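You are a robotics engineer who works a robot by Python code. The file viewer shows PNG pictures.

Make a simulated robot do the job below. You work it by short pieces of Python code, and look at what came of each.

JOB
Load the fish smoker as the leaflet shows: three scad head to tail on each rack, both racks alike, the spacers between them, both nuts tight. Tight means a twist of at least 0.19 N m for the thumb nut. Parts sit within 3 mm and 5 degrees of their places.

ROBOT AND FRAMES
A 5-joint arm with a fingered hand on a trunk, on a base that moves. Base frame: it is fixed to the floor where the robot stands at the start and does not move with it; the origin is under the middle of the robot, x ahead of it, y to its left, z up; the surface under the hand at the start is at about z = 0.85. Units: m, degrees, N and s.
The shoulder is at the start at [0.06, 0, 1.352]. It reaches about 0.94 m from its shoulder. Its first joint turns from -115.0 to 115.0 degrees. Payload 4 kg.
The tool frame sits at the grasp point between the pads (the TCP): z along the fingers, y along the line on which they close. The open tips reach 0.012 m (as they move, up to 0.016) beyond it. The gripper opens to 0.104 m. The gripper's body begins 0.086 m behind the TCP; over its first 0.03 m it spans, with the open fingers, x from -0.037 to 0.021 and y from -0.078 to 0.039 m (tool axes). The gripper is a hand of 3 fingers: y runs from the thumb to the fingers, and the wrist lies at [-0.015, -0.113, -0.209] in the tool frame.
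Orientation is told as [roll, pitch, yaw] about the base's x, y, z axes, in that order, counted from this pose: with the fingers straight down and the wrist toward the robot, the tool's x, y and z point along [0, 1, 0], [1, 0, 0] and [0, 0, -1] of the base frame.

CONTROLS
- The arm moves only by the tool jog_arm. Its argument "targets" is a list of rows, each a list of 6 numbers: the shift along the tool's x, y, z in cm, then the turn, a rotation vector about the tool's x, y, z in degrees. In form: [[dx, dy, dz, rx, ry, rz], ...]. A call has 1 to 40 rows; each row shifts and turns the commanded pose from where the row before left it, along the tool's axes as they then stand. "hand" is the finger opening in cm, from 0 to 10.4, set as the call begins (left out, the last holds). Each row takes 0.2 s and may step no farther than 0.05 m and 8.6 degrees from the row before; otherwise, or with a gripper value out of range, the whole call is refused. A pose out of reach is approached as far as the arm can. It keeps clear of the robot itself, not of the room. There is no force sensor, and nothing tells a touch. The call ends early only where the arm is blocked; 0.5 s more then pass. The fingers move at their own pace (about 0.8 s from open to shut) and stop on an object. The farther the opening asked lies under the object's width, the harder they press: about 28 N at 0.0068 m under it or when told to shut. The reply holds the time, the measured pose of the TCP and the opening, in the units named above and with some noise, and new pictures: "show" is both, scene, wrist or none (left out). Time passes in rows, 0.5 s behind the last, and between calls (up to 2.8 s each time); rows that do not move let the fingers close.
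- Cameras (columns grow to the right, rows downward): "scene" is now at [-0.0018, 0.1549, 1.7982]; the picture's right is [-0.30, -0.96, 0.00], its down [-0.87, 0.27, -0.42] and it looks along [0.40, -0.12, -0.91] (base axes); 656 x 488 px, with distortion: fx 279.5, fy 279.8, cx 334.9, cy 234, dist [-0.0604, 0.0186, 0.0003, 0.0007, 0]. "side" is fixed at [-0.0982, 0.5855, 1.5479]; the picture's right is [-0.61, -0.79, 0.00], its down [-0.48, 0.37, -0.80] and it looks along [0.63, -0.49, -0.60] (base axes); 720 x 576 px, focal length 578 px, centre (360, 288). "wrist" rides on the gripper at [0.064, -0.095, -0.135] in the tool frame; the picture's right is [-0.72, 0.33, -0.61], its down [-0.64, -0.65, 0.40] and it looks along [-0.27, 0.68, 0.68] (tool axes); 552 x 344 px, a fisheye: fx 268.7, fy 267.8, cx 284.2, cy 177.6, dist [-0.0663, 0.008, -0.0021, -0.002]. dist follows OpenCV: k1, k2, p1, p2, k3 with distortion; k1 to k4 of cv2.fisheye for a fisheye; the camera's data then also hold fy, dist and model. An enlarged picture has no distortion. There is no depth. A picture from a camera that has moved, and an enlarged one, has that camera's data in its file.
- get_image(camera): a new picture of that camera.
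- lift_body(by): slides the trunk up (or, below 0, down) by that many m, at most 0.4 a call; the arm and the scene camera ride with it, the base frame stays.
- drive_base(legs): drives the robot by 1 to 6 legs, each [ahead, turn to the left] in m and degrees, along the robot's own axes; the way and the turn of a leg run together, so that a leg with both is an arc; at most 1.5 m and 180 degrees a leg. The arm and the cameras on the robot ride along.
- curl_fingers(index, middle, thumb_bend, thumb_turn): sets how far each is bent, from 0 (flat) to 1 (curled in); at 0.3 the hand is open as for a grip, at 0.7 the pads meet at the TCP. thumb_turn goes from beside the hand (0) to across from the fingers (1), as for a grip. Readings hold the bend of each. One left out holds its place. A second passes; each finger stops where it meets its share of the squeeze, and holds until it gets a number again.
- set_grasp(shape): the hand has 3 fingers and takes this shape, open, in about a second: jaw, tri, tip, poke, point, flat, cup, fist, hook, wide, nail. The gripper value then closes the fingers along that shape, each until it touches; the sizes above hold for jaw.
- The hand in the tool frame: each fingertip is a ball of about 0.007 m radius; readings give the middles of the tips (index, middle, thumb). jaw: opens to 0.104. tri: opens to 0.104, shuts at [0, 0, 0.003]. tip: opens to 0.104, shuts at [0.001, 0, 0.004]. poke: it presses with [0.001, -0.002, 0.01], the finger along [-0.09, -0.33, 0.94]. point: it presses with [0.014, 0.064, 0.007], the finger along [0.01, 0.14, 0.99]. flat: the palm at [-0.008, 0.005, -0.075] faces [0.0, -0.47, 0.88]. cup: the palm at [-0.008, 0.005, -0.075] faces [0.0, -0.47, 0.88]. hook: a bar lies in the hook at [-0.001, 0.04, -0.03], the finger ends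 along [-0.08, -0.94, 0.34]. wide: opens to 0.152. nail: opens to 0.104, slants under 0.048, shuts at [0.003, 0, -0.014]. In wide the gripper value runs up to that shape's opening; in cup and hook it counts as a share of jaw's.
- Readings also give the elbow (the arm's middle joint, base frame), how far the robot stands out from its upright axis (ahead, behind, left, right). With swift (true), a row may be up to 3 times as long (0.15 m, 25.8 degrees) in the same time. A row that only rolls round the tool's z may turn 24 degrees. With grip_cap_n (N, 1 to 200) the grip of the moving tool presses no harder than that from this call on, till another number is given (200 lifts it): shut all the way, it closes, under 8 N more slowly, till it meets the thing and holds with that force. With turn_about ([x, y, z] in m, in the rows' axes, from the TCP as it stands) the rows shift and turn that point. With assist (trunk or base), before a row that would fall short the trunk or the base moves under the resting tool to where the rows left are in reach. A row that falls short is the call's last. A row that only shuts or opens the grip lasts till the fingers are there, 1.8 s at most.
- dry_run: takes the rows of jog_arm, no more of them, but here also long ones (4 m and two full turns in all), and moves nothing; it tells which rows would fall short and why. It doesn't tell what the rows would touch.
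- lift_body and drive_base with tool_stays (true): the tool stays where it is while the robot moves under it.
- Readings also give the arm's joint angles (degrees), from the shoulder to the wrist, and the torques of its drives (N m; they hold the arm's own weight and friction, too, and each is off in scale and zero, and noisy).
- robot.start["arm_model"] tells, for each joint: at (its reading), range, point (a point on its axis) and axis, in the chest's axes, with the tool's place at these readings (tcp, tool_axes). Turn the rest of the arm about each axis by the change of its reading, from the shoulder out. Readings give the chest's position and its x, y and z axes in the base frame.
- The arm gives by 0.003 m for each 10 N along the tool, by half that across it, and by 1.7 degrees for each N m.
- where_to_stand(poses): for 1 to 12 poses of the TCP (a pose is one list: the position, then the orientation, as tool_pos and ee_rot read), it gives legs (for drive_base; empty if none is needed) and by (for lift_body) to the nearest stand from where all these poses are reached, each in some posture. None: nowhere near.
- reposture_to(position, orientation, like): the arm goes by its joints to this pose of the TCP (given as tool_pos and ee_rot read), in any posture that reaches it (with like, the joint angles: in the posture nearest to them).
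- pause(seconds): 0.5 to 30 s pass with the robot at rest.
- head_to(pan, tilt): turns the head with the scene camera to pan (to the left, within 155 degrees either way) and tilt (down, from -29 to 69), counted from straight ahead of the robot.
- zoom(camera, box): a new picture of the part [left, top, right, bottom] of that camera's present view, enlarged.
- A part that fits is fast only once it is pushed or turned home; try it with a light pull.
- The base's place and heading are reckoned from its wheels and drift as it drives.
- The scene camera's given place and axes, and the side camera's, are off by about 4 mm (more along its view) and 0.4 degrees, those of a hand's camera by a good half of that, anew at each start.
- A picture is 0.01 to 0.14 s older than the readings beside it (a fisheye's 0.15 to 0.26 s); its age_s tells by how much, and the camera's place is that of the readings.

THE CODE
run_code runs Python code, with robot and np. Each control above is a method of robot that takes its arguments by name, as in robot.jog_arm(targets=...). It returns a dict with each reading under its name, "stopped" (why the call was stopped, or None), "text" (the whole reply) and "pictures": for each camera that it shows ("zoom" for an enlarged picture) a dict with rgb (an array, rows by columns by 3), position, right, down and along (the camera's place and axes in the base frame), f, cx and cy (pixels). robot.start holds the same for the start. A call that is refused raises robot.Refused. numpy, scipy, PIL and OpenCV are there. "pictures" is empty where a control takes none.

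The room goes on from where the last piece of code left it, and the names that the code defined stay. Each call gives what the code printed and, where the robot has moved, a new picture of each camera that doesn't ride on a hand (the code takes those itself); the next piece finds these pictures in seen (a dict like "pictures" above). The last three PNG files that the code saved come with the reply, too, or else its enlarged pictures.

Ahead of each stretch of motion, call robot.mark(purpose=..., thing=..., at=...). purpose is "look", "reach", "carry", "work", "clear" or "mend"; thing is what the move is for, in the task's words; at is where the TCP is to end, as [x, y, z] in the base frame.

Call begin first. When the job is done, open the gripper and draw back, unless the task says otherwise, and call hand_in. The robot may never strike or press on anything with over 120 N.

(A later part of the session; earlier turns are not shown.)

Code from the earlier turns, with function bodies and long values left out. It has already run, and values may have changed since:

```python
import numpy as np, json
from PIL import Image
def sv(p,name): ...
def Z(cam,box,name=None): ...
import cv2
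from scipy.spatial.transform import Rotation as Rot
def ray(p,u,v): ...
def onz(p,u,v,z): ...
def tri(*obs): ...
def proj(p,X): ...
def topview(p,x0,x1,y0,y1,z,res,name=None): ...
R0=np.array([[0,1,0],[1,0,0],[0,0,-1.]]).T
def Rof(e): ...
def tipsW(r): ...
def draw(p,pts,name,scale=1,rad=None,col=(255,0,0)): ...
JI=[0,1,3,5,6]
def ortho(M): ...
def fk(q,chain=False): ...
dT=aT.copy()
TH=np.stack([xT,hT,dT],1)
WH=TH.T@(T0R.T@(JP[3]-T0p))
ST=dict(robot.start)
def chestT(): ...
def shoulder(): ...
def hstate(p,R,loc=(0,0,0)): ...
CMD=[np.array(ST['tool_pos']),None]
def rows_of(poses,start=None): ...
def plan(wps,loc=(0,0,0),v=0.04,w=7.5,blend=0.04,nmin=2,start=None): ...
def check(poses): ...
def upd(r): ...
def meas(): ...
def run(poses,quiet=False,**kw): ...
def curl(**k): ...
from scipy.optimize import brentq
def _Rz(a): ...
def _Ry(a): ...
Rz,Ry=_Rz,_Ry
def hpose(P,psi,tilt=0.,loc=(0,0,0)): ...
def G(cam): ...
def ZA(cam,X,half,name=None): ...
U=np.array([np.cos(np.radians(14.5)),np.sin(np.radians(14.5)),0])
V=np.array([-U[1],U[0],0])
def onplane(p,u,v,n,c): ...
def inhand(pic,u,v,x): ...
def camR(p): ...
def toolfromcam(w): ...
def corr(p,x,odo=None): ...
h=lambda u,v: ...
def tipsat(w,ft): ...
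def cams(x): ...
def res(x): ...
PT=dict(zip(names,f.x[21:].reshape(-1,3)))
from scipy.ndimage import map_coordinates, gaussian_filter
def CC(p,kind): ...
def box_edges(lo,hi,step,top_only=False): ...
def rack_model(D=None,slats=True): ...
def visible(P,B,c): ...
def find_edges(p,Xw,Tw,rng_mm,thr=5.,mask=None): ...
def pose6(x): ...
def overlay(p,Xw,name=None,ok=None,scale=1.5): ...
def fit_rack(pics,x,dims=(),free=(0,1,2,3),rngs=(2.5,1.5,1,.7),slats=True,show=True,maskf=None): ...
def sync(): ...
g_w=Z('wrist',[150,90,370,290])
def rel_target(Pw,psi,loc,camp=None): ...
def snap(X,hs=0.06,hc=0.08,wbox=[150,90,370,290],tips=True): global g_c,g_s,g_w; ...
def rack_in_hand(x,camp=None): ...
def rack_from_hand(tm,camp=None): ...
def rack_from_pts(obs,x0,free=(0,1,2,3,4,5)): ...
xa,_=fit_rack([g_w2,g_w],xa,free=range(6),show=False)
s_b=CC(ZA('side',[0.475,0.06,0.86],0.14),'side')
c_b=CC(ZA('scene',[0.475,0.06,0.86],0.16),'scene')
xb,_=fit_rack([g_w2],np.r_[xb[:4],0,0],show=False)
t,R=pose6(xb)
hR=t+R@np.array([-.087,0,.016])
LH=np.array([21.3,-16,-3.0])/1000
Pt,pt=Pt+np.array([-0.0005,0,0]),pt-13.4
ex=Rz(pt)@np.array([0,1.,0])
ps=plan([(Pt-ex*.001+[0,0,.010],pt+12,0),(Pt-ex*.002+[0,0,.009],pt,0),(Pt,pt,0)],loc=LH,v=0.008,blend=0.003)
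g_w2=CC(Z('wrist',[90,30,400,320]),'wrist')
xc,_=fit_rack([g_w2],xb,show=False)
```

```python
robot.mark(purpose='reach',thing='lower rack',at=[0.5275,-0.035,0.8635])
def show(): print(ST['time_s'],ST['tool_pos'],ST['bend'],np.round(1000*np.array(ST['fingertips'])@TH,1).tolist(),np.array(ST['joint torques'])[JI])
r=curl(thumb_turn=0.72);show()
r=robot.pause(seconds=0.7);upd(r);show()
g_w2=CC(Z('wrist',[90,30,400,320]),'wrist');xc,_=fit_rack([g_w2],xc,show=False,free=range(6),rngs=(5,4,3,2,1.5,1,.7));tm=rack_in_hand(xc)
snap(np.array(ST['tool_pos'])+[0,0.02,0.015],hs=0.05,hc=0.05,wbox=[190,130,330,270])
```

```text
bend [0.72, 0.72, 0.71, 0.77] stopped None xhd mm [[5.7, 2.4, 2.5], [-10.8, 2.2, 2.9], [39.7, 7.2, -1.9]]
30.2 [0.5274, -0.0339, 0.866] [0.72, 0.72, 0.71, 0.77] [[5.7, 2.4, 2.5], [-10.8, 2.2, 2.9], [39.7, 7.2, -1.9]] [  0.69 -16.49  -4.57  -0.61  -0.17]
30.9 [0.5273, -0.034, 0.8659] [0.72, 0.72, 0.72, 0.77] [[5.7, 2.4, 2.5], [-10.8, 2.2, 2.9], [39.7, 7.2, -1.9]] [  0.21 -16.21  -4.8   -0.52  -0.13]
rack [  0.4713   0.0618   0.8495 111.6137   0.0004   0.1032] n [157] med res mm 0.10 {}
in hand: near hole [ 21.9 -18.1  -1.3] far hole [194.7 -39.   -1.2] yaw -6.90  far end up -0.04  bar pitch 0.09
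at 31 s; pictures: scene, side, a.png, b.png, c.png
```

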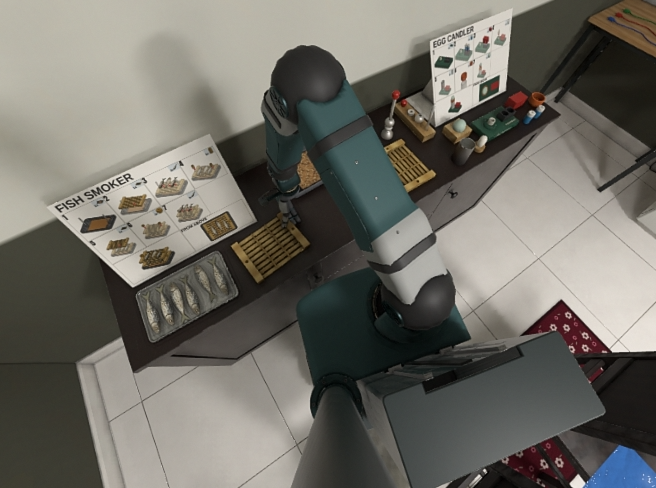

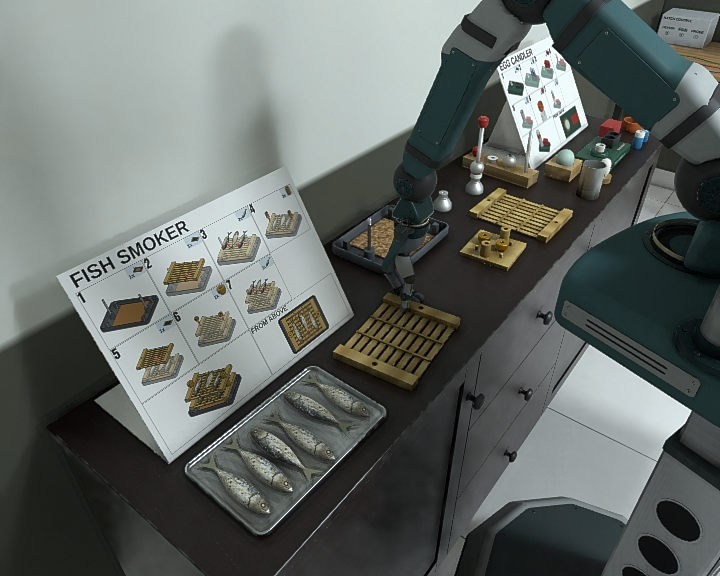

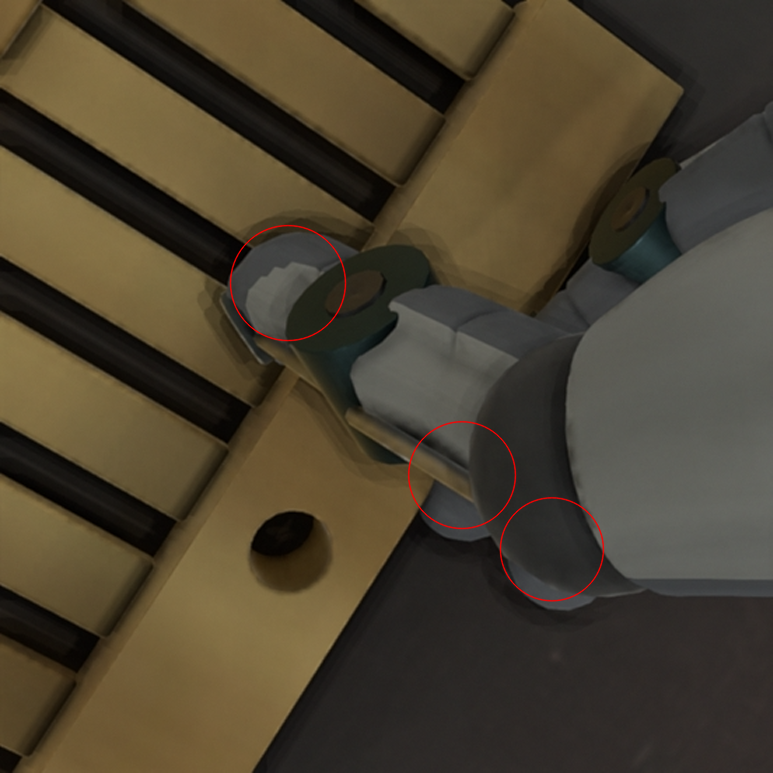

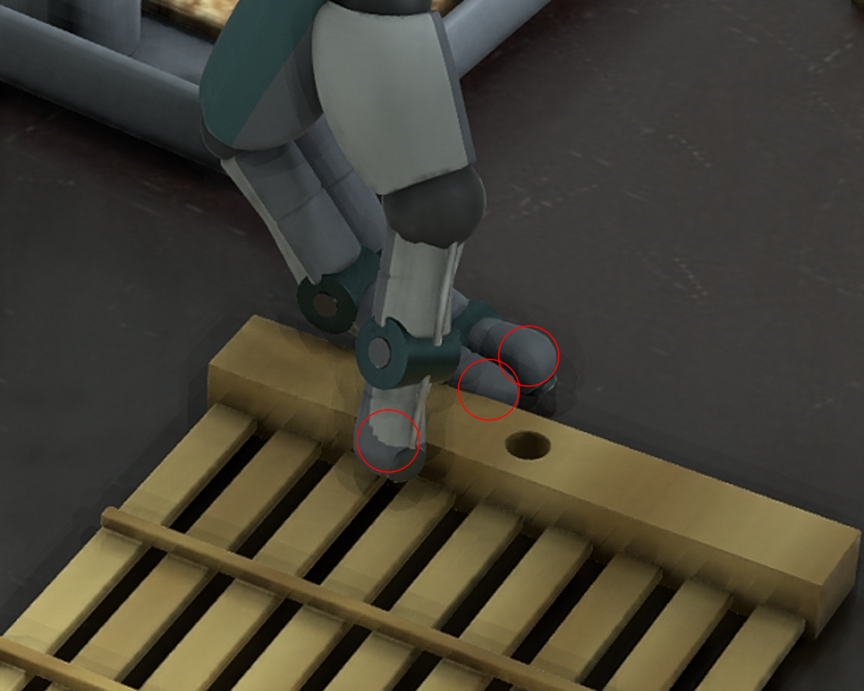

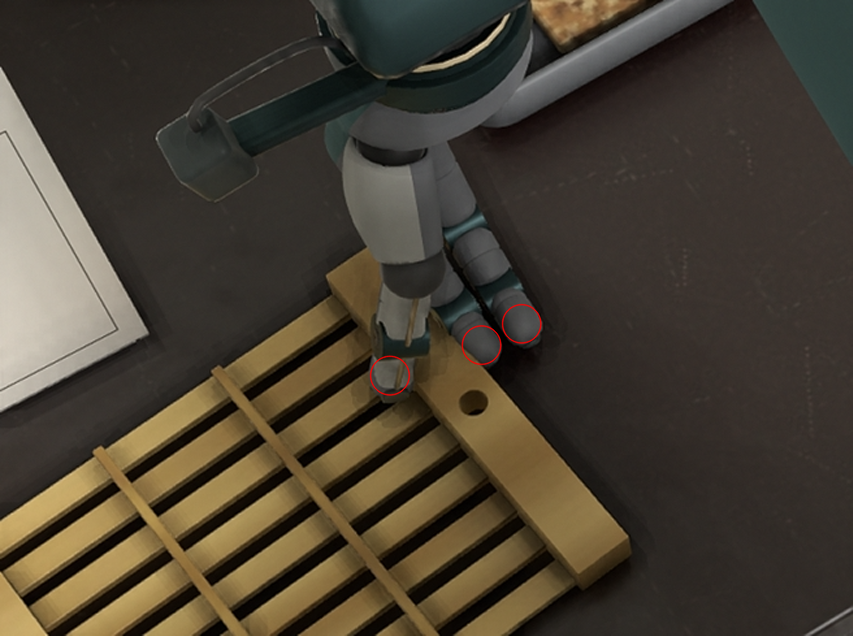

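```python
import io,contextlib
def score_rack(pics,x):
    P,T,B=rack_model();t,R=pose6(x);n=0
    for p in pics:
        m=visible(P,B,R.T@(p['position']-t));ok,uv,nn,sc=find_edges(p,P@R.T+t,T@R.T,.7,mask=m)
        e=np.abs(((proj(p,P@R.T+t)-uv)*nn).sum(1))/sc;n+=np.exp(-(e[ok]/.3)**2).sum()
    return n
def fit_rack2(pics,x,free=(0,1,2,3),span=(-6,-3,0,3,6),zs=(0,),show=False):
    best=None
    for da in span:
      for dz in zs:
        x0=np.array(x,float);x0[:3]+=pose6(x)[1][:,0]*da/1000+[0,0,dz/1000]
        with contextlib.redirect_stdout(io.StringIO()): xx,_=fit_rack(pics,x0,free=free,show=False,rngs=(3,2,1.2,.7))
        s=score_rack(pics,xx)
        if best is None or s>best[0]: best=(s,xx)
    print('score %.0f'%best[0],end=' ');return fit_rack(pics,best[1],free=free,show=show,rngs=(1,.7))[0]
xc=fit_rack2([g_w2],np.r_[xc[:4],0,0],show=True);tm=rack_in_hand(xc)
```

```text
score 170 rack [  0.4726   0.0583   0.8495 111.5949   0.       0.    ] n [220] med res mm 0.10 {}
in hand: near hole [ 18.2 -17.7  -1.2] far hole [191.  -38.5  -1.4] yaw -6.88  far end up 0.07  bar pitch 0.09
at 31 s; pictures: a.png
```

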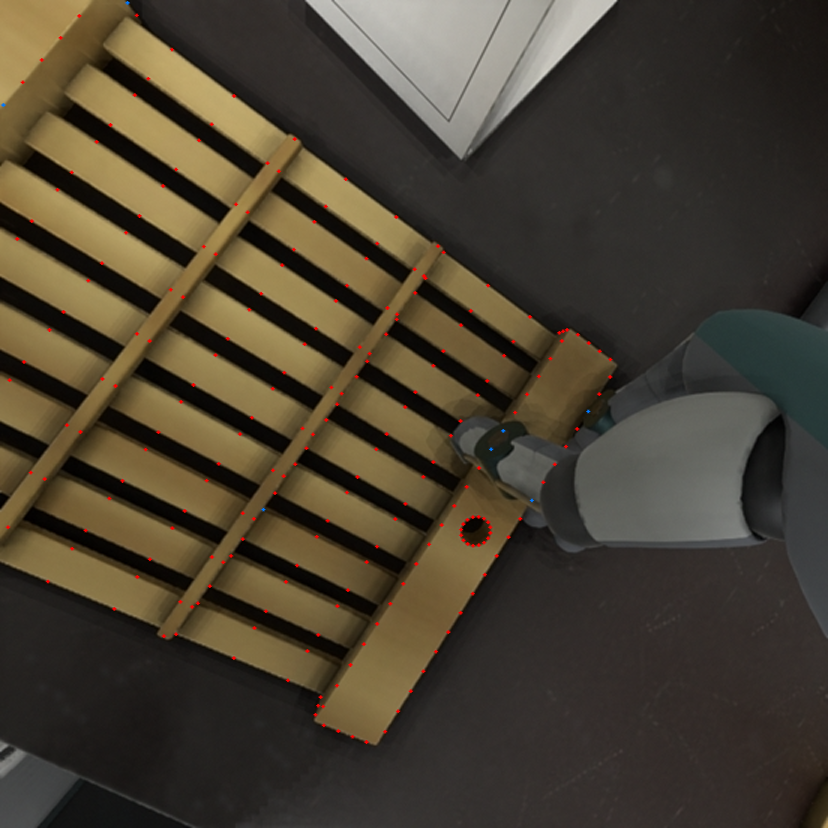

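```python
robot.mark(purpose='carry',thing='lower rack',at=[0.5275,-0.035,0.872])
P,psi,_,_=hstate(*CMD)
r=run(plan([(P+[0,0,0.009],psi,0)],v=0.003));show()
g_w2=CC(Z('wrist',[90,30,400,320]),'wrist');xd=fit_rack2([g_w2],xc,free=range(6),zs=(0,3,6));tm=rack_in_hand(xd)
snap(np.array(ST['tool_pos'])+[0,0.02,0.015],hs=0.05,hc=0.05,wbox=[190,130,330,270])
```

```text
t 32.3 stopped None pos [ 0.5265 -0.0334  0.872 ] err mm [-1.   1.4 -0.3] deg [ 0.02 -0.1  -0.15] q [-20.   47.7 110.9  21.3   3.9] chest [0.0878, -0.1785, 1.2235]
32.3 [0.5265, -0.0334, 0.872] [0.72, 0.72, 0.74, 0.81] [[5.0, -0.1, 1.0], [-10.8, 2.2, 2.9], [33.1, 5.8, 0.3]] [  0.94 -17.21  -4.98  -0.33  -0.04]
score 181 rack [  0.472    0.0588   0.8495 112.0354  -0.0278   0.0574] n [225] med res mm 0.09 {}
in hand: near hole [ 17.2 -17.5   6.4] far hole [189.8 -39.4   6.5] yaw -7.21  far end up -0.04  bar pitch 0.07
at 32 s; pictures: scene, side, a.png, b.png, c.png
```

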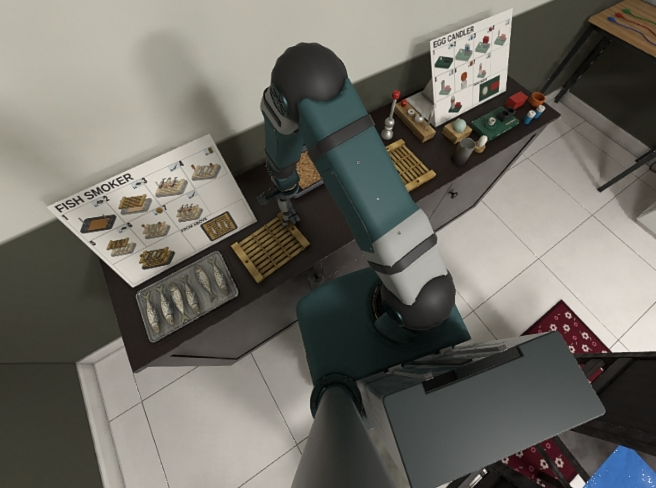

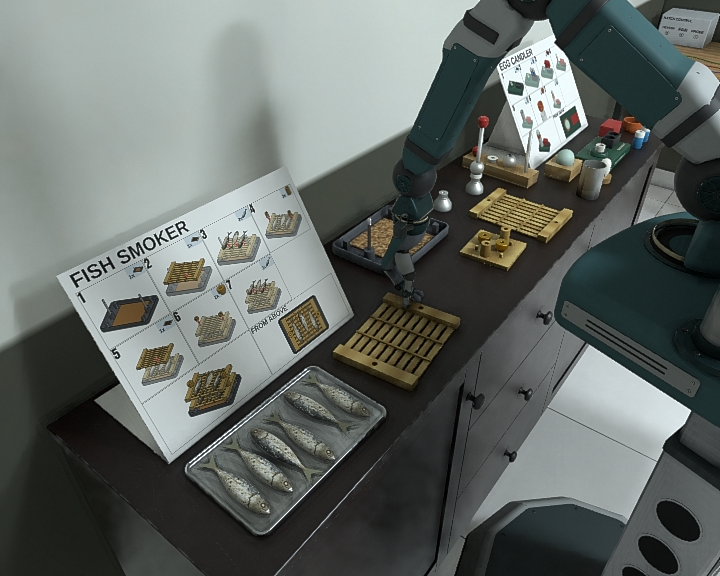

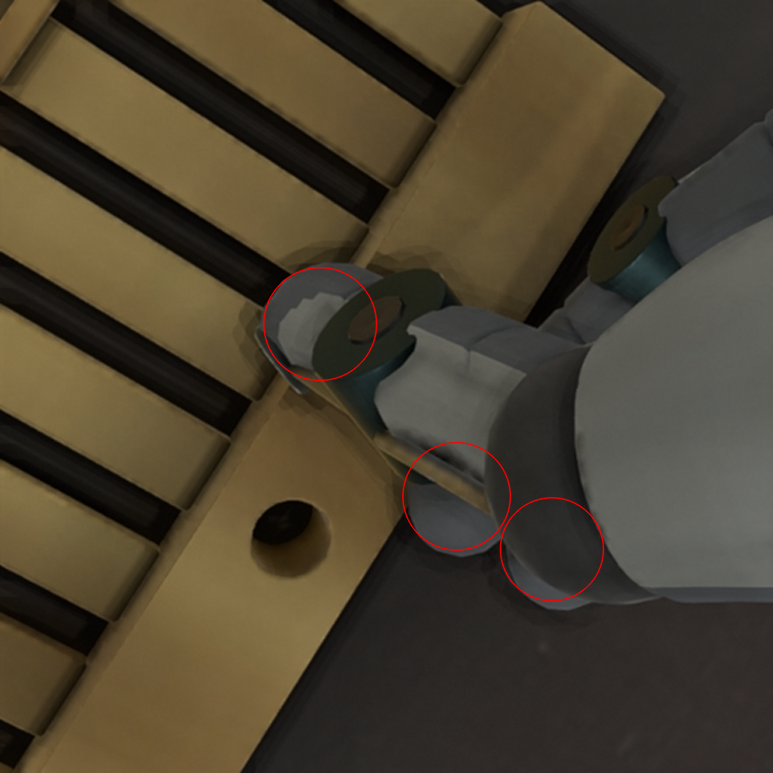

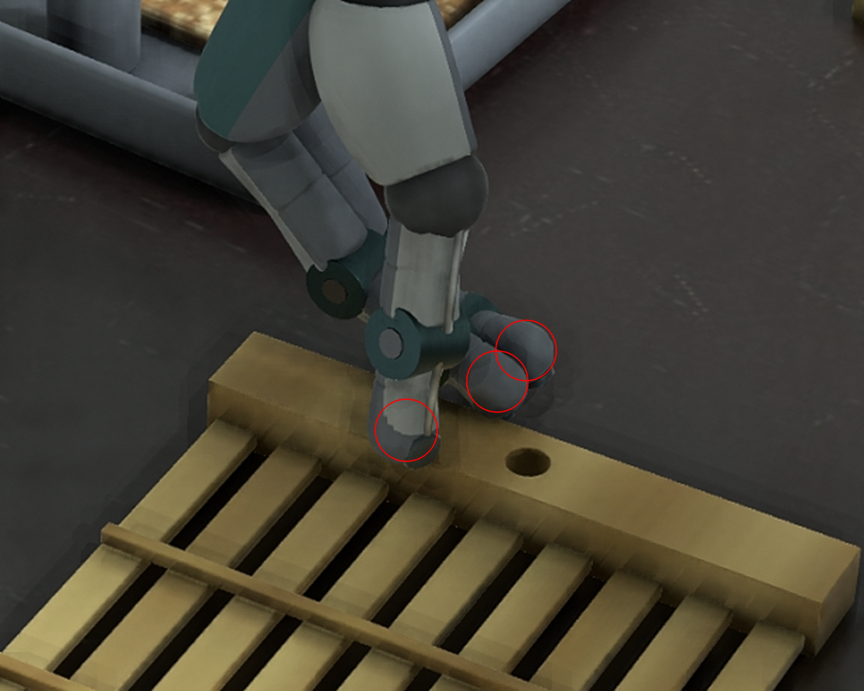

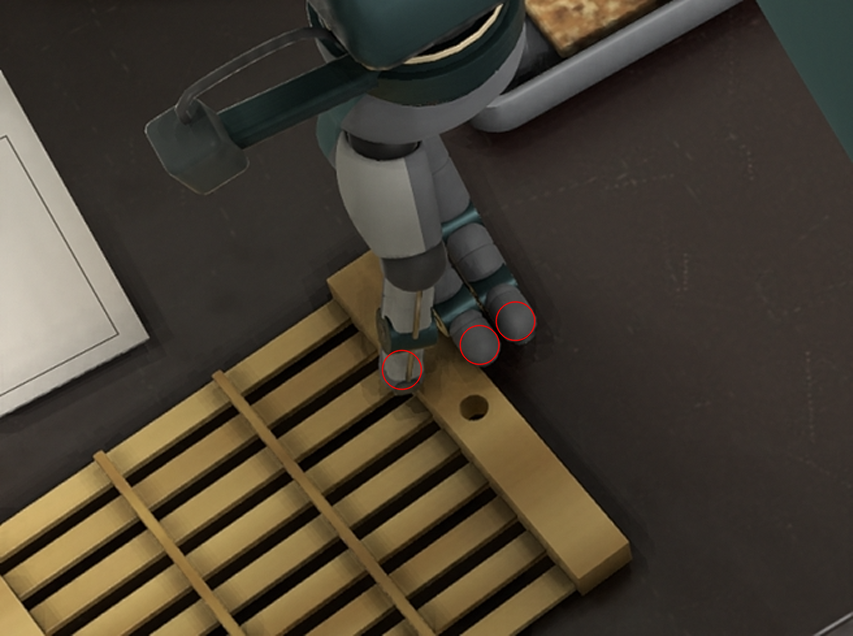

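```python
robot.mark(purpose='mend',thing='lower rack',at=[0.5275,-0.035,0.887])
P,psi,_,_=hstate(*CMD)
r=run(plan([(P+[0,0,0.015],psi,0)],v=0.008));show()
snap(np.array(ST['tool_pos'])+[0,0.02,0.015],hs=0.05,hc=0.05,wbox=[190,130,330,270])
```

```text
t 33.5 stopped None pos [ 0.5283 -0.0337  0.8871] err mm [ 0.8  1.1 -0.2] deg [ 0.08  0.02 -0.31] q [-19.9  45.4 111.8  22.8   3.9] chest [0.0879, -0.1784, 1.2235]
33.5 [0.5283, -0.0337, 0.8871] [0.72, 0.72, 0.74, 0.88] [[5.7, 1.9, 3.4], [-11.3, 0.9, 2.8], [23.0, 8.2, 2.2]] [  0.58 -17.04  -5.46  -0.11  -0.11]
at 34 s; pictures: scene, side, a.png, b.png, c.png
```

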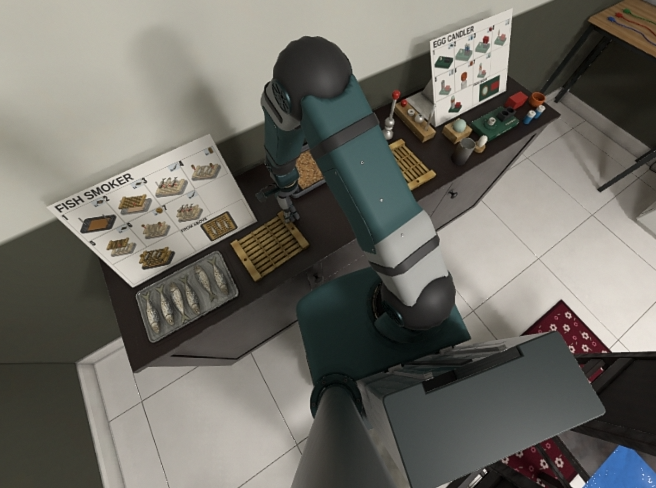

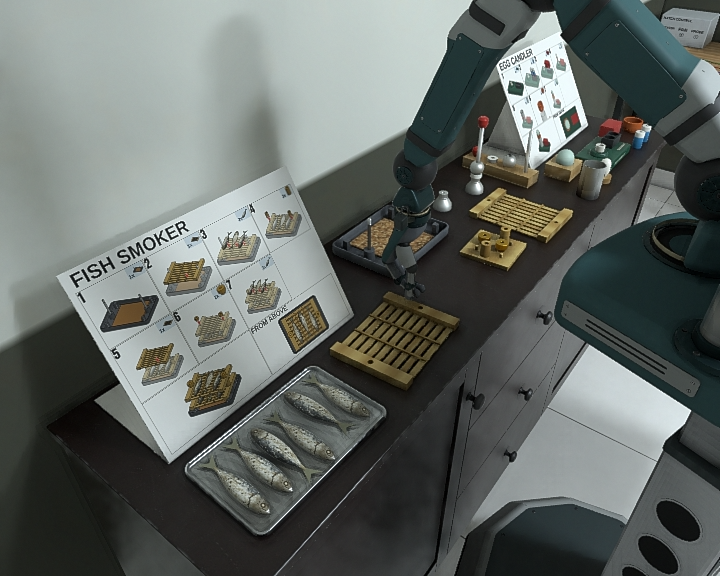

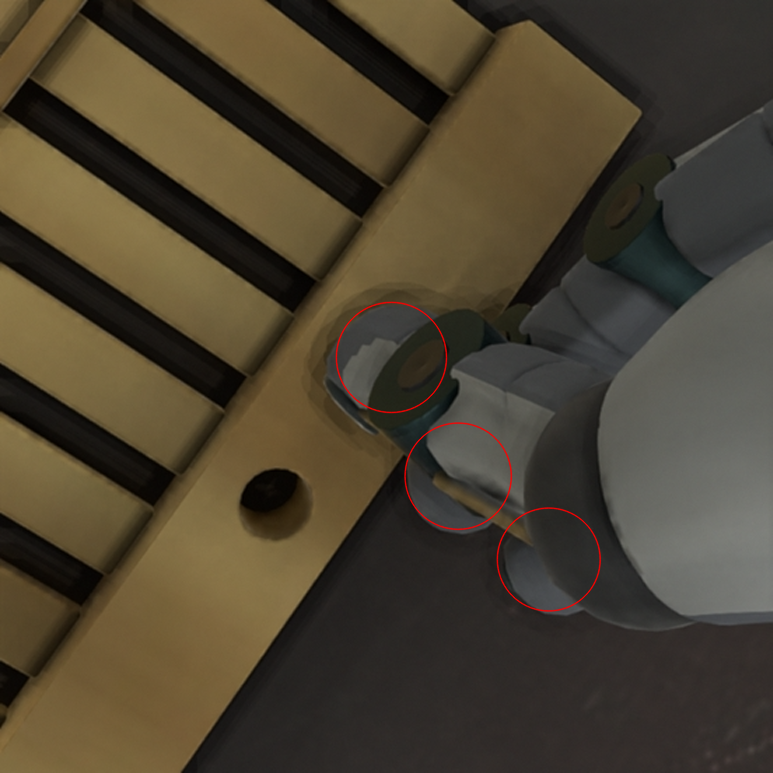

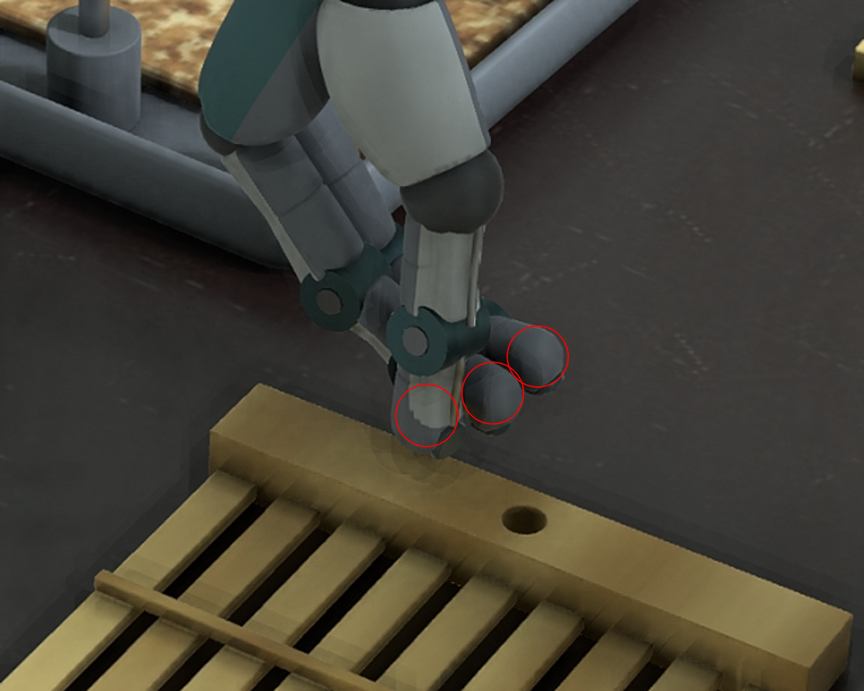

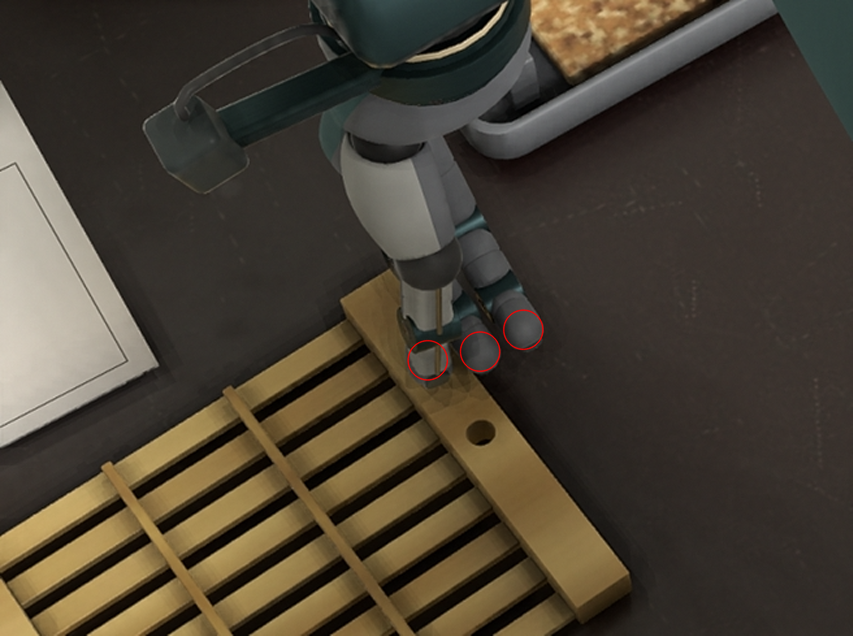

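```python
tray_s=CC(Z('side',[175,360,395,540]),'side');tray_c=CC(ZA('scene',[0.41,0.34,0.86],0.19),'scene')
def topuv(p,u0,u1,v0,v1,z,res):
    us=np.arange(u1,u0,-res);vs=np.arange(v1,v0,-res);UU,VV=np.meshgrid(us,vs,indexing='ij')
    X=UU[...,None]*U+VV[...,None]*V+[0,0,z]
    uv=proj(p,X.reshape(-1,3)).reshape(*UU.shape,2).astype(np.float32)
    return cv2.remap(p['rgb'],uv[...,0],uv[...,1],cv2.INTER_CUBIC)
def grid(im,u1,v1,res,step=0.02):
    im=im.copy()
    for u in np.arange(np.floor(u1/step)*step,u1-im.shape[0]*res,-step):
        r=int(round((u1-u)/res));cv2.line(im,(0,r),(8,r),(255,255,0),1);cv2.putText(im,'%d'%round(u*1000),(10,r+4),0,.35,(255,255,0))
    for v in np.arange(np.floor(v1/step)*step,v1-im.shape[1]*res,-step):
        c=int(round((v1-v)/res));cv2.line(im,(c,0),(c,8),(255,255,0),1);cv2.putText(im,'%d'%round(v*1000),(c-10,20),0,.35,(255,255,0))
    return im
for nm,p in(('a',tray_s),('b',tray_c)):
    Image.fromarray(grid(topuv(p,0.39,0.58,0.07,0.39,0.859,0.00025),0.58,0.39,0.00025)).save(nm+'.png')
lf=Z('side',[268,288,340,360],'c.png');print(lf['f'])
```

```text
4627.7
at 34 s; pictures: a.png, b.png, c.png
```

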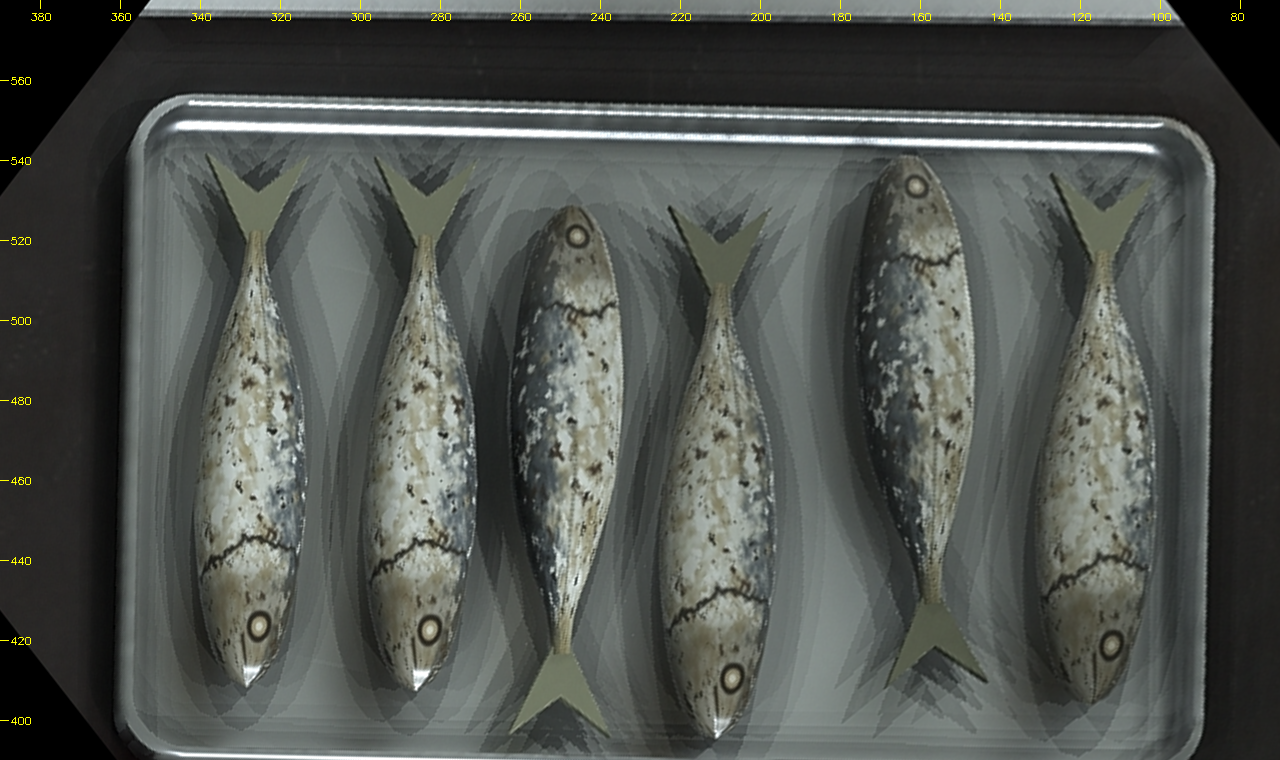

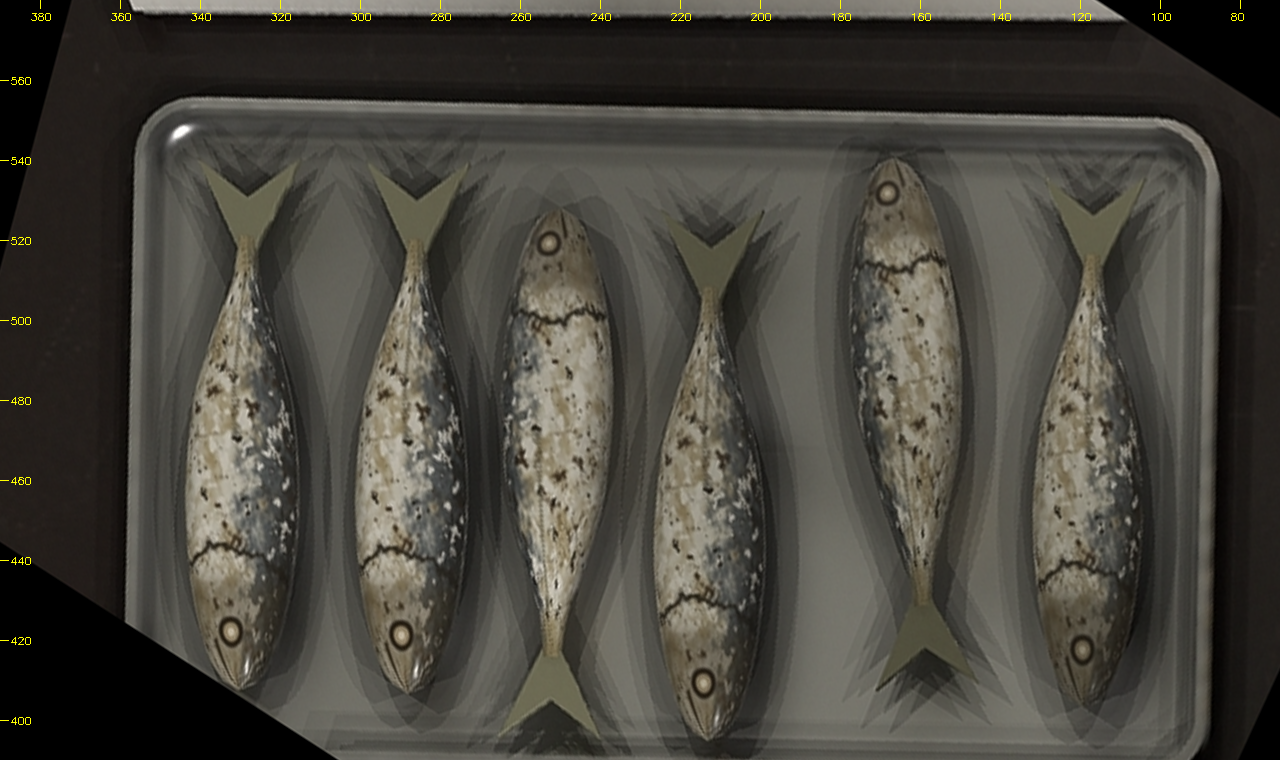

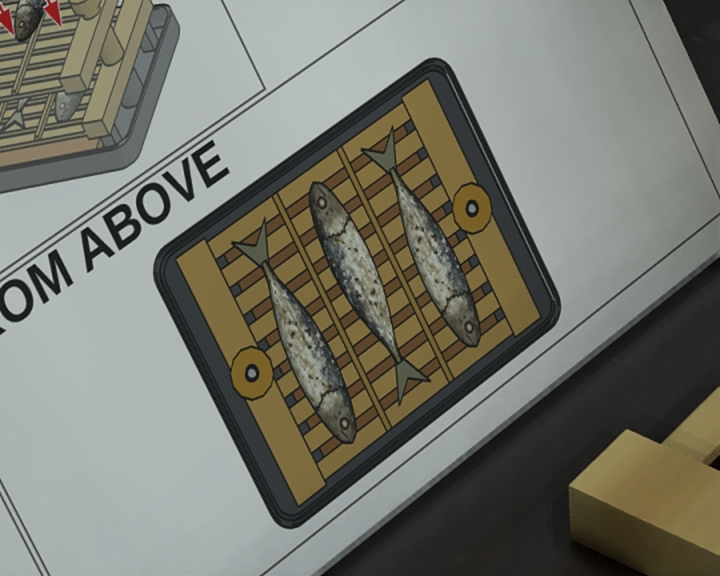

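```python
src=np.array([(175,259),(205,240),(298,506),(327,485),(401,98),(428,78),(516,338),(541,319),(251,373),(472,208)],np.float32)
dst=np.array([(-98,76),(-76,76),(-98,-76),(-76,-76),(76,76),(98,76),(76,-76),(98,-76),(-87,0),(87,0)],np.float32)
Hh,_=cv2.findHomography(src[:8],dst[:8]);print(cv2.perspectiveTransform(src[None],Hh)[0])
S=np.array([[5,0,600],[0,-5,475],[0,0,1.]])
im=cv2.warpPerspective(lf['rgb'],S@Hh,(1200,950),flags=cv2.INTER_CUBIC)
for a in range(-100,101,10):
    cv2.line(im,(600+5*a,0),(600+5*a,10),(255,0,0));cv2.putText(im,str(a),(590+5*a,22),0,.35,(255,0,0))
    cv2.line(im,(0,475-5*a),(10,475-5*a),(255,0,0));cv2.putText(im,str(a),(12,479-5*a),0,.35,(255,0,0))
for a in(-50,0,50): cv2.line(im,(600+5*a,30),(600+5*a,930),(0,255,255),1)
cv2.line(im,(40,475),(1190,475),(0,255,255),1)
Image.fromarray(im).save('a.png')
brd_s=CC(Z('side',[455,215,535,280]),'side')
r2_s=CC(ZA('side',[0.645,-0.47,0.86],0.14,'b.png'),'side')
```

```text
[[-97.862   76.4982]
 [-76.162   75.3644]
 [-98.1008 -75.6579]
 [-75.9641 -76.3084]
 [ 76.0684  75.9239]
 [ 97.9542  76.2074]
 [ 76.6332 -75.9344]
 [ 97.4331 -76.0932]
 [-87.3258   0.5945]
 [ 87.3732   0.7035]]
at 34 s; pictures: a.png, b.png
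```

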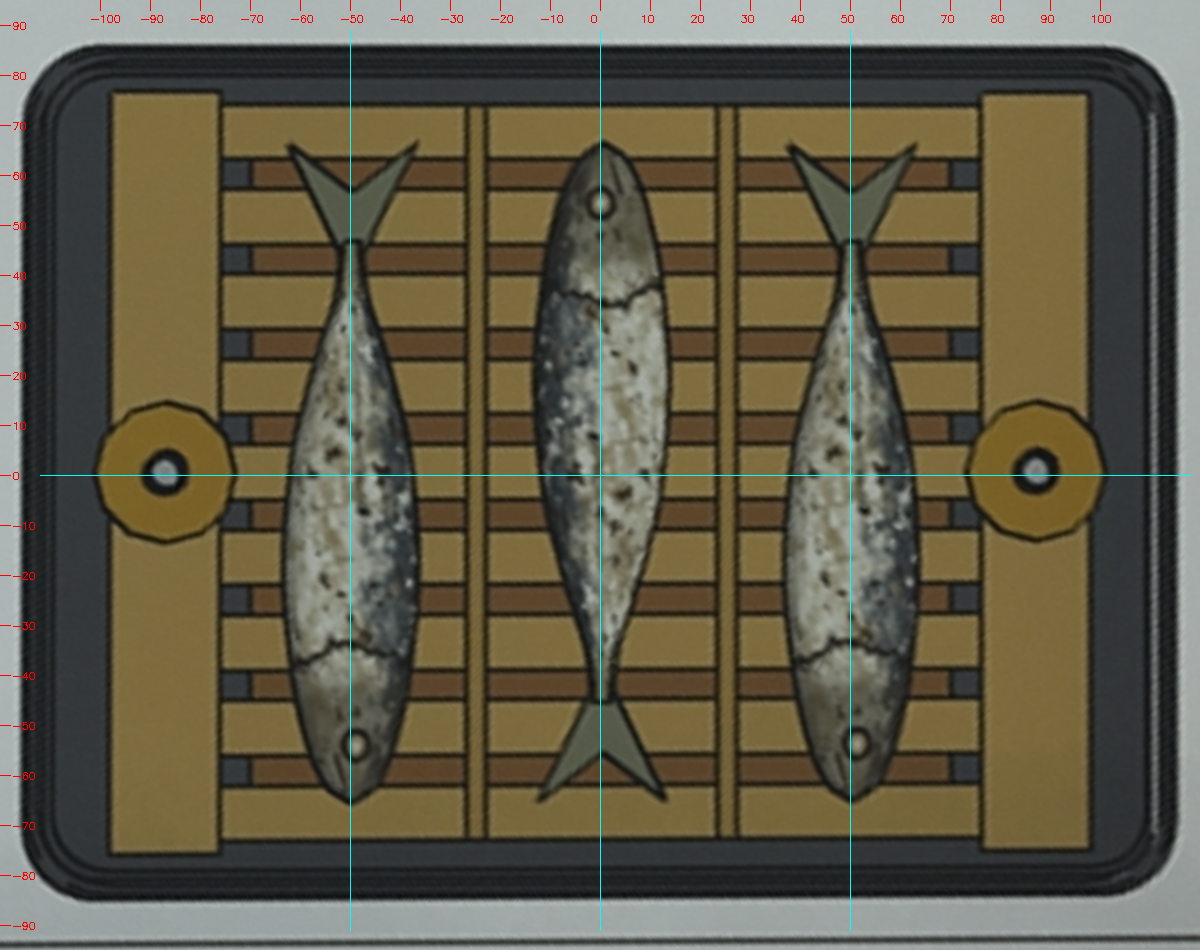

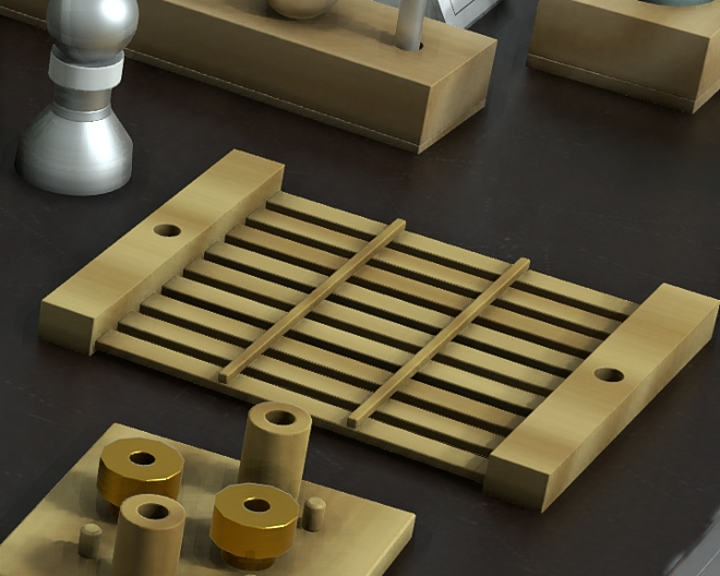

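```python
def uv(P): return np.array([np.dot(P[:3] if len(P)>2 else np.r_[P,0],U),np.dot(P[:3] if len(P)>2 else np.r_[P,0],V)])
def W(u,v,z=0): return u*U+v*V+np.array([0,0,z])
WT=TH@WH
def Rpinch(phi,gam,tau):
    """tool axes: closing line heading phi, dipped by gam toward the fingers, leaned by tau about the closing line's heading"""
    return Rz(phi)@Rot.from_euler('x',tau,degrees=True).as_matrix()@Ry(gam)@R0
def solve_tau(P,phi,gam,S=None,loc=(0,0,0)):
    S=shoulder() if S is None else S
    def f(tau):
        R=Rpinch(phi,gam,tau);Wr=P+R@(WT-np.array(loc))-S;a=R@dT
        return (Wr[0]*a[1]-Wr[1]*a[0])/np.hypot(Wr[0],Wr[1])
    tau=brentq(f,-85,85);R=Rpinch(phi,gam,tau);Wr=P+R@(WT-np.array(loc))
    return tau,R,Wr
xr=fit_rack2([CC(Z('wrist',[90,30,400,320]),'wrist')],np.r_[xd[:4],0,0]);t,R=pose6(xr);hR=t+R@np.array([-.087,0,.014])
dpan=PT['rodL']-PT['rodR'];panyaw=np.degrees(np.arctan2(dpan[1],dpan[0]));panc=(PT['rodL']+PT['rodR'])/2
print('pan yaw',panyaw,uv(panc),'rack',xr[3],uv(hR),'robot',uv(np.array(ST['robot x, y, heading'][:2])))
for su in(0.025,):
  for sv in(0.10,0.13,0.16,0.19,0.22):
    S=W(su,sv,1.10);o=[]
    for gam in(5,10):
        a=solve_tau(hR,xr[3]-180,gam,S);b=solve_tau(np.r_[PT['rodR'][:2],0.893],panyaw-180,gam,S)
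        o.append('gam %d pick tau %.1f r %.3f | place tau %.1f r %.3f'%(gam,a[0],np.linalg.norm(a[2]-S),b[0],np.linalg.norm(b[2]-S)))
    print(sv,o)
```

```text
score 43 rack [  0.476    0.054    0.8498 112.2767   0.       0.    ] n [121] med res mm 0.41 {}
pan yaw 106.14087124312233 [ 0.6723 -0.3176] rack 112.27668072749232 [ 0.4861 -0.1531] robot [ 0.0406 -0.1952]
0.1 ['gam 5 pick tau 46.5 r 0.349 | place tau 43.7 r 0.641', 'gam 10 pick tau 36.3 r 0.370 | place tau 34.3 r 0.668']
0.13 ['gam 5 pick tau 41.4 r 0.371 | place tau 40.9 r 0.666', 'gam 10 pick tau 32.7 r 0.394 | place tau 32.3 r 0.693']
0.16 ['gam 5 pick tau 37.4 r 0.394 | place tau 38.4 r 0.690', 'gam 10 pick tau 29.7 r 0.418 | place tau 30.5 r 0.717']
0.19 ['gam 5 pick tau 34.1 r 0.418 | place tau 36.3 r 0.715', 'gam 10 pick tau 27.2 r 0.442 | place tau 28.9 r 0.741']
0.22 ['gam 5 pick tau 31.3 r 0.442 | place tau 34.4 r 0.740', 'gam 10 pick tau 25.1 r 0.466 | place tau 27.5 r 0.766']
at 34 s; pictures: 188_zoom.png
```

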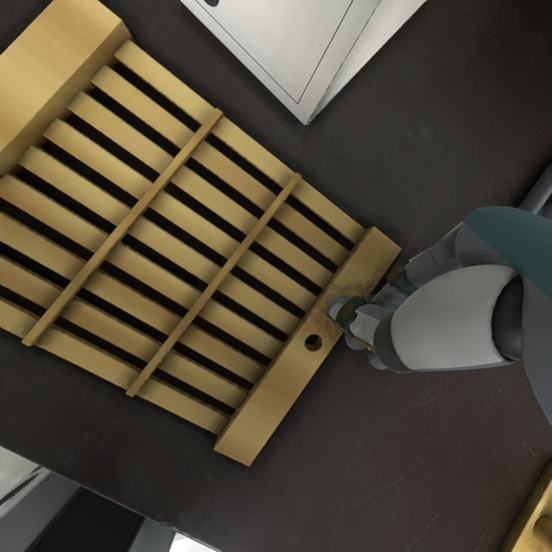

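```python
def coarse_rack(pics,x,dt=0.012,dyaw=8,dz=0.0,dtilt=0,n=4000,seed=0):
    from scipy.optimize import differential_evolution
    P,T,B=rack_model();t,R=pose6(x);data=[]
    for p in pics:
        m=visible(P,B,R.T@(p['position']-t));g=p['rgb'].astype(float)
        sc=p['f']/((t-p['position'])@p['along'])/1000
        yel=np.sqrt(np.clip((g[...,0]+g[...,1])/2-g[...,2],0,None))
        sg=max(1.,0.9*sc);gx=gaussian_filter(yel,sg,order=(0,1))*sg;gy=gaussian_filter(yel,sg,order=(1,0))*sg
        data.append((p,P[m],T[m],gx,gy))
    def cost(y):
        xx=np.array(x,float)+y;t,R=pose6(xx);s=0
        for p,Pm,Tm,gx,gy in data:
            X=Pm@R.T+t;q=proj(p,X);d=proj(p,X+Tm@R.T*1e-4)-q;d/=np.linalg.norm(d,axis=1)[:,None]+1e-12
            c=[q[:,1],q[:,0]]
            s+=np.sqrt(np.abs(-d[:,1]*map_coordinates(gx,c,order=1)+d[:,0]*map_coordinates(gy,c,order=1))).sum()
        return -s
    b=[(-dt,dt),(-dt,dt),(-dz-1e-9,dz+1e-9),(-dyaw,dyaw),(-dtilt-1e-9,dtilt+1e-9),(-dtilt-1e-9,dtilt+1e-9)]
    f=differential_evolution(cost,b,popsize=14,maxiter=45,seed=seed,polish=False,tol=1e-4)
    return np.array(x,float)+f.x
def find_rack(pics,x,free=(0,1,2,3),show=True,**k):
    xx=coarse_rack(pics,x,**k);return fit_rack2(pics,xx,free=free,span=(-3,0,3),show=show)
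g_w2=CC(Z('wrist',[90,30,400,320]),'wrist');s_b=CC(ZA('side',[0.475,0.06,0.86],0.14),'side');c_b=CC(ZA('scene',[0.475,0.06,0.86],0.16),'scene')
xr=find_rack([g_w2,s_b,c_b],np.r_[xd[:4],0,0])
print(fit_rack([g_w2],xr,show=False)[0],fit_rack([s_b,c_b],xr,show=False)[0])
```

```text
score 479 rack [  0.477    0.062    0.8486 108.9781  -0.      -0.    ] n [195, 305, 317] med res mm 0.18 {}
rack [  0.4763   0.0608   0.8501 109.1086  -0.      -0.    ] n [244] med res mm 0.09 {}
rack [  0.477    0.062    0.8486 108.9869  -0.      -0.    ] n [304, 317] med res mm 0.14 {}
[  0.4763   0.0608   0.8501 109.1086  -0.      -0.    ] [  0.477    0.062    0.8486 108.9869  -0.      -0.    ]
at 34 s; pictures: a.png, b.png, c.png
```

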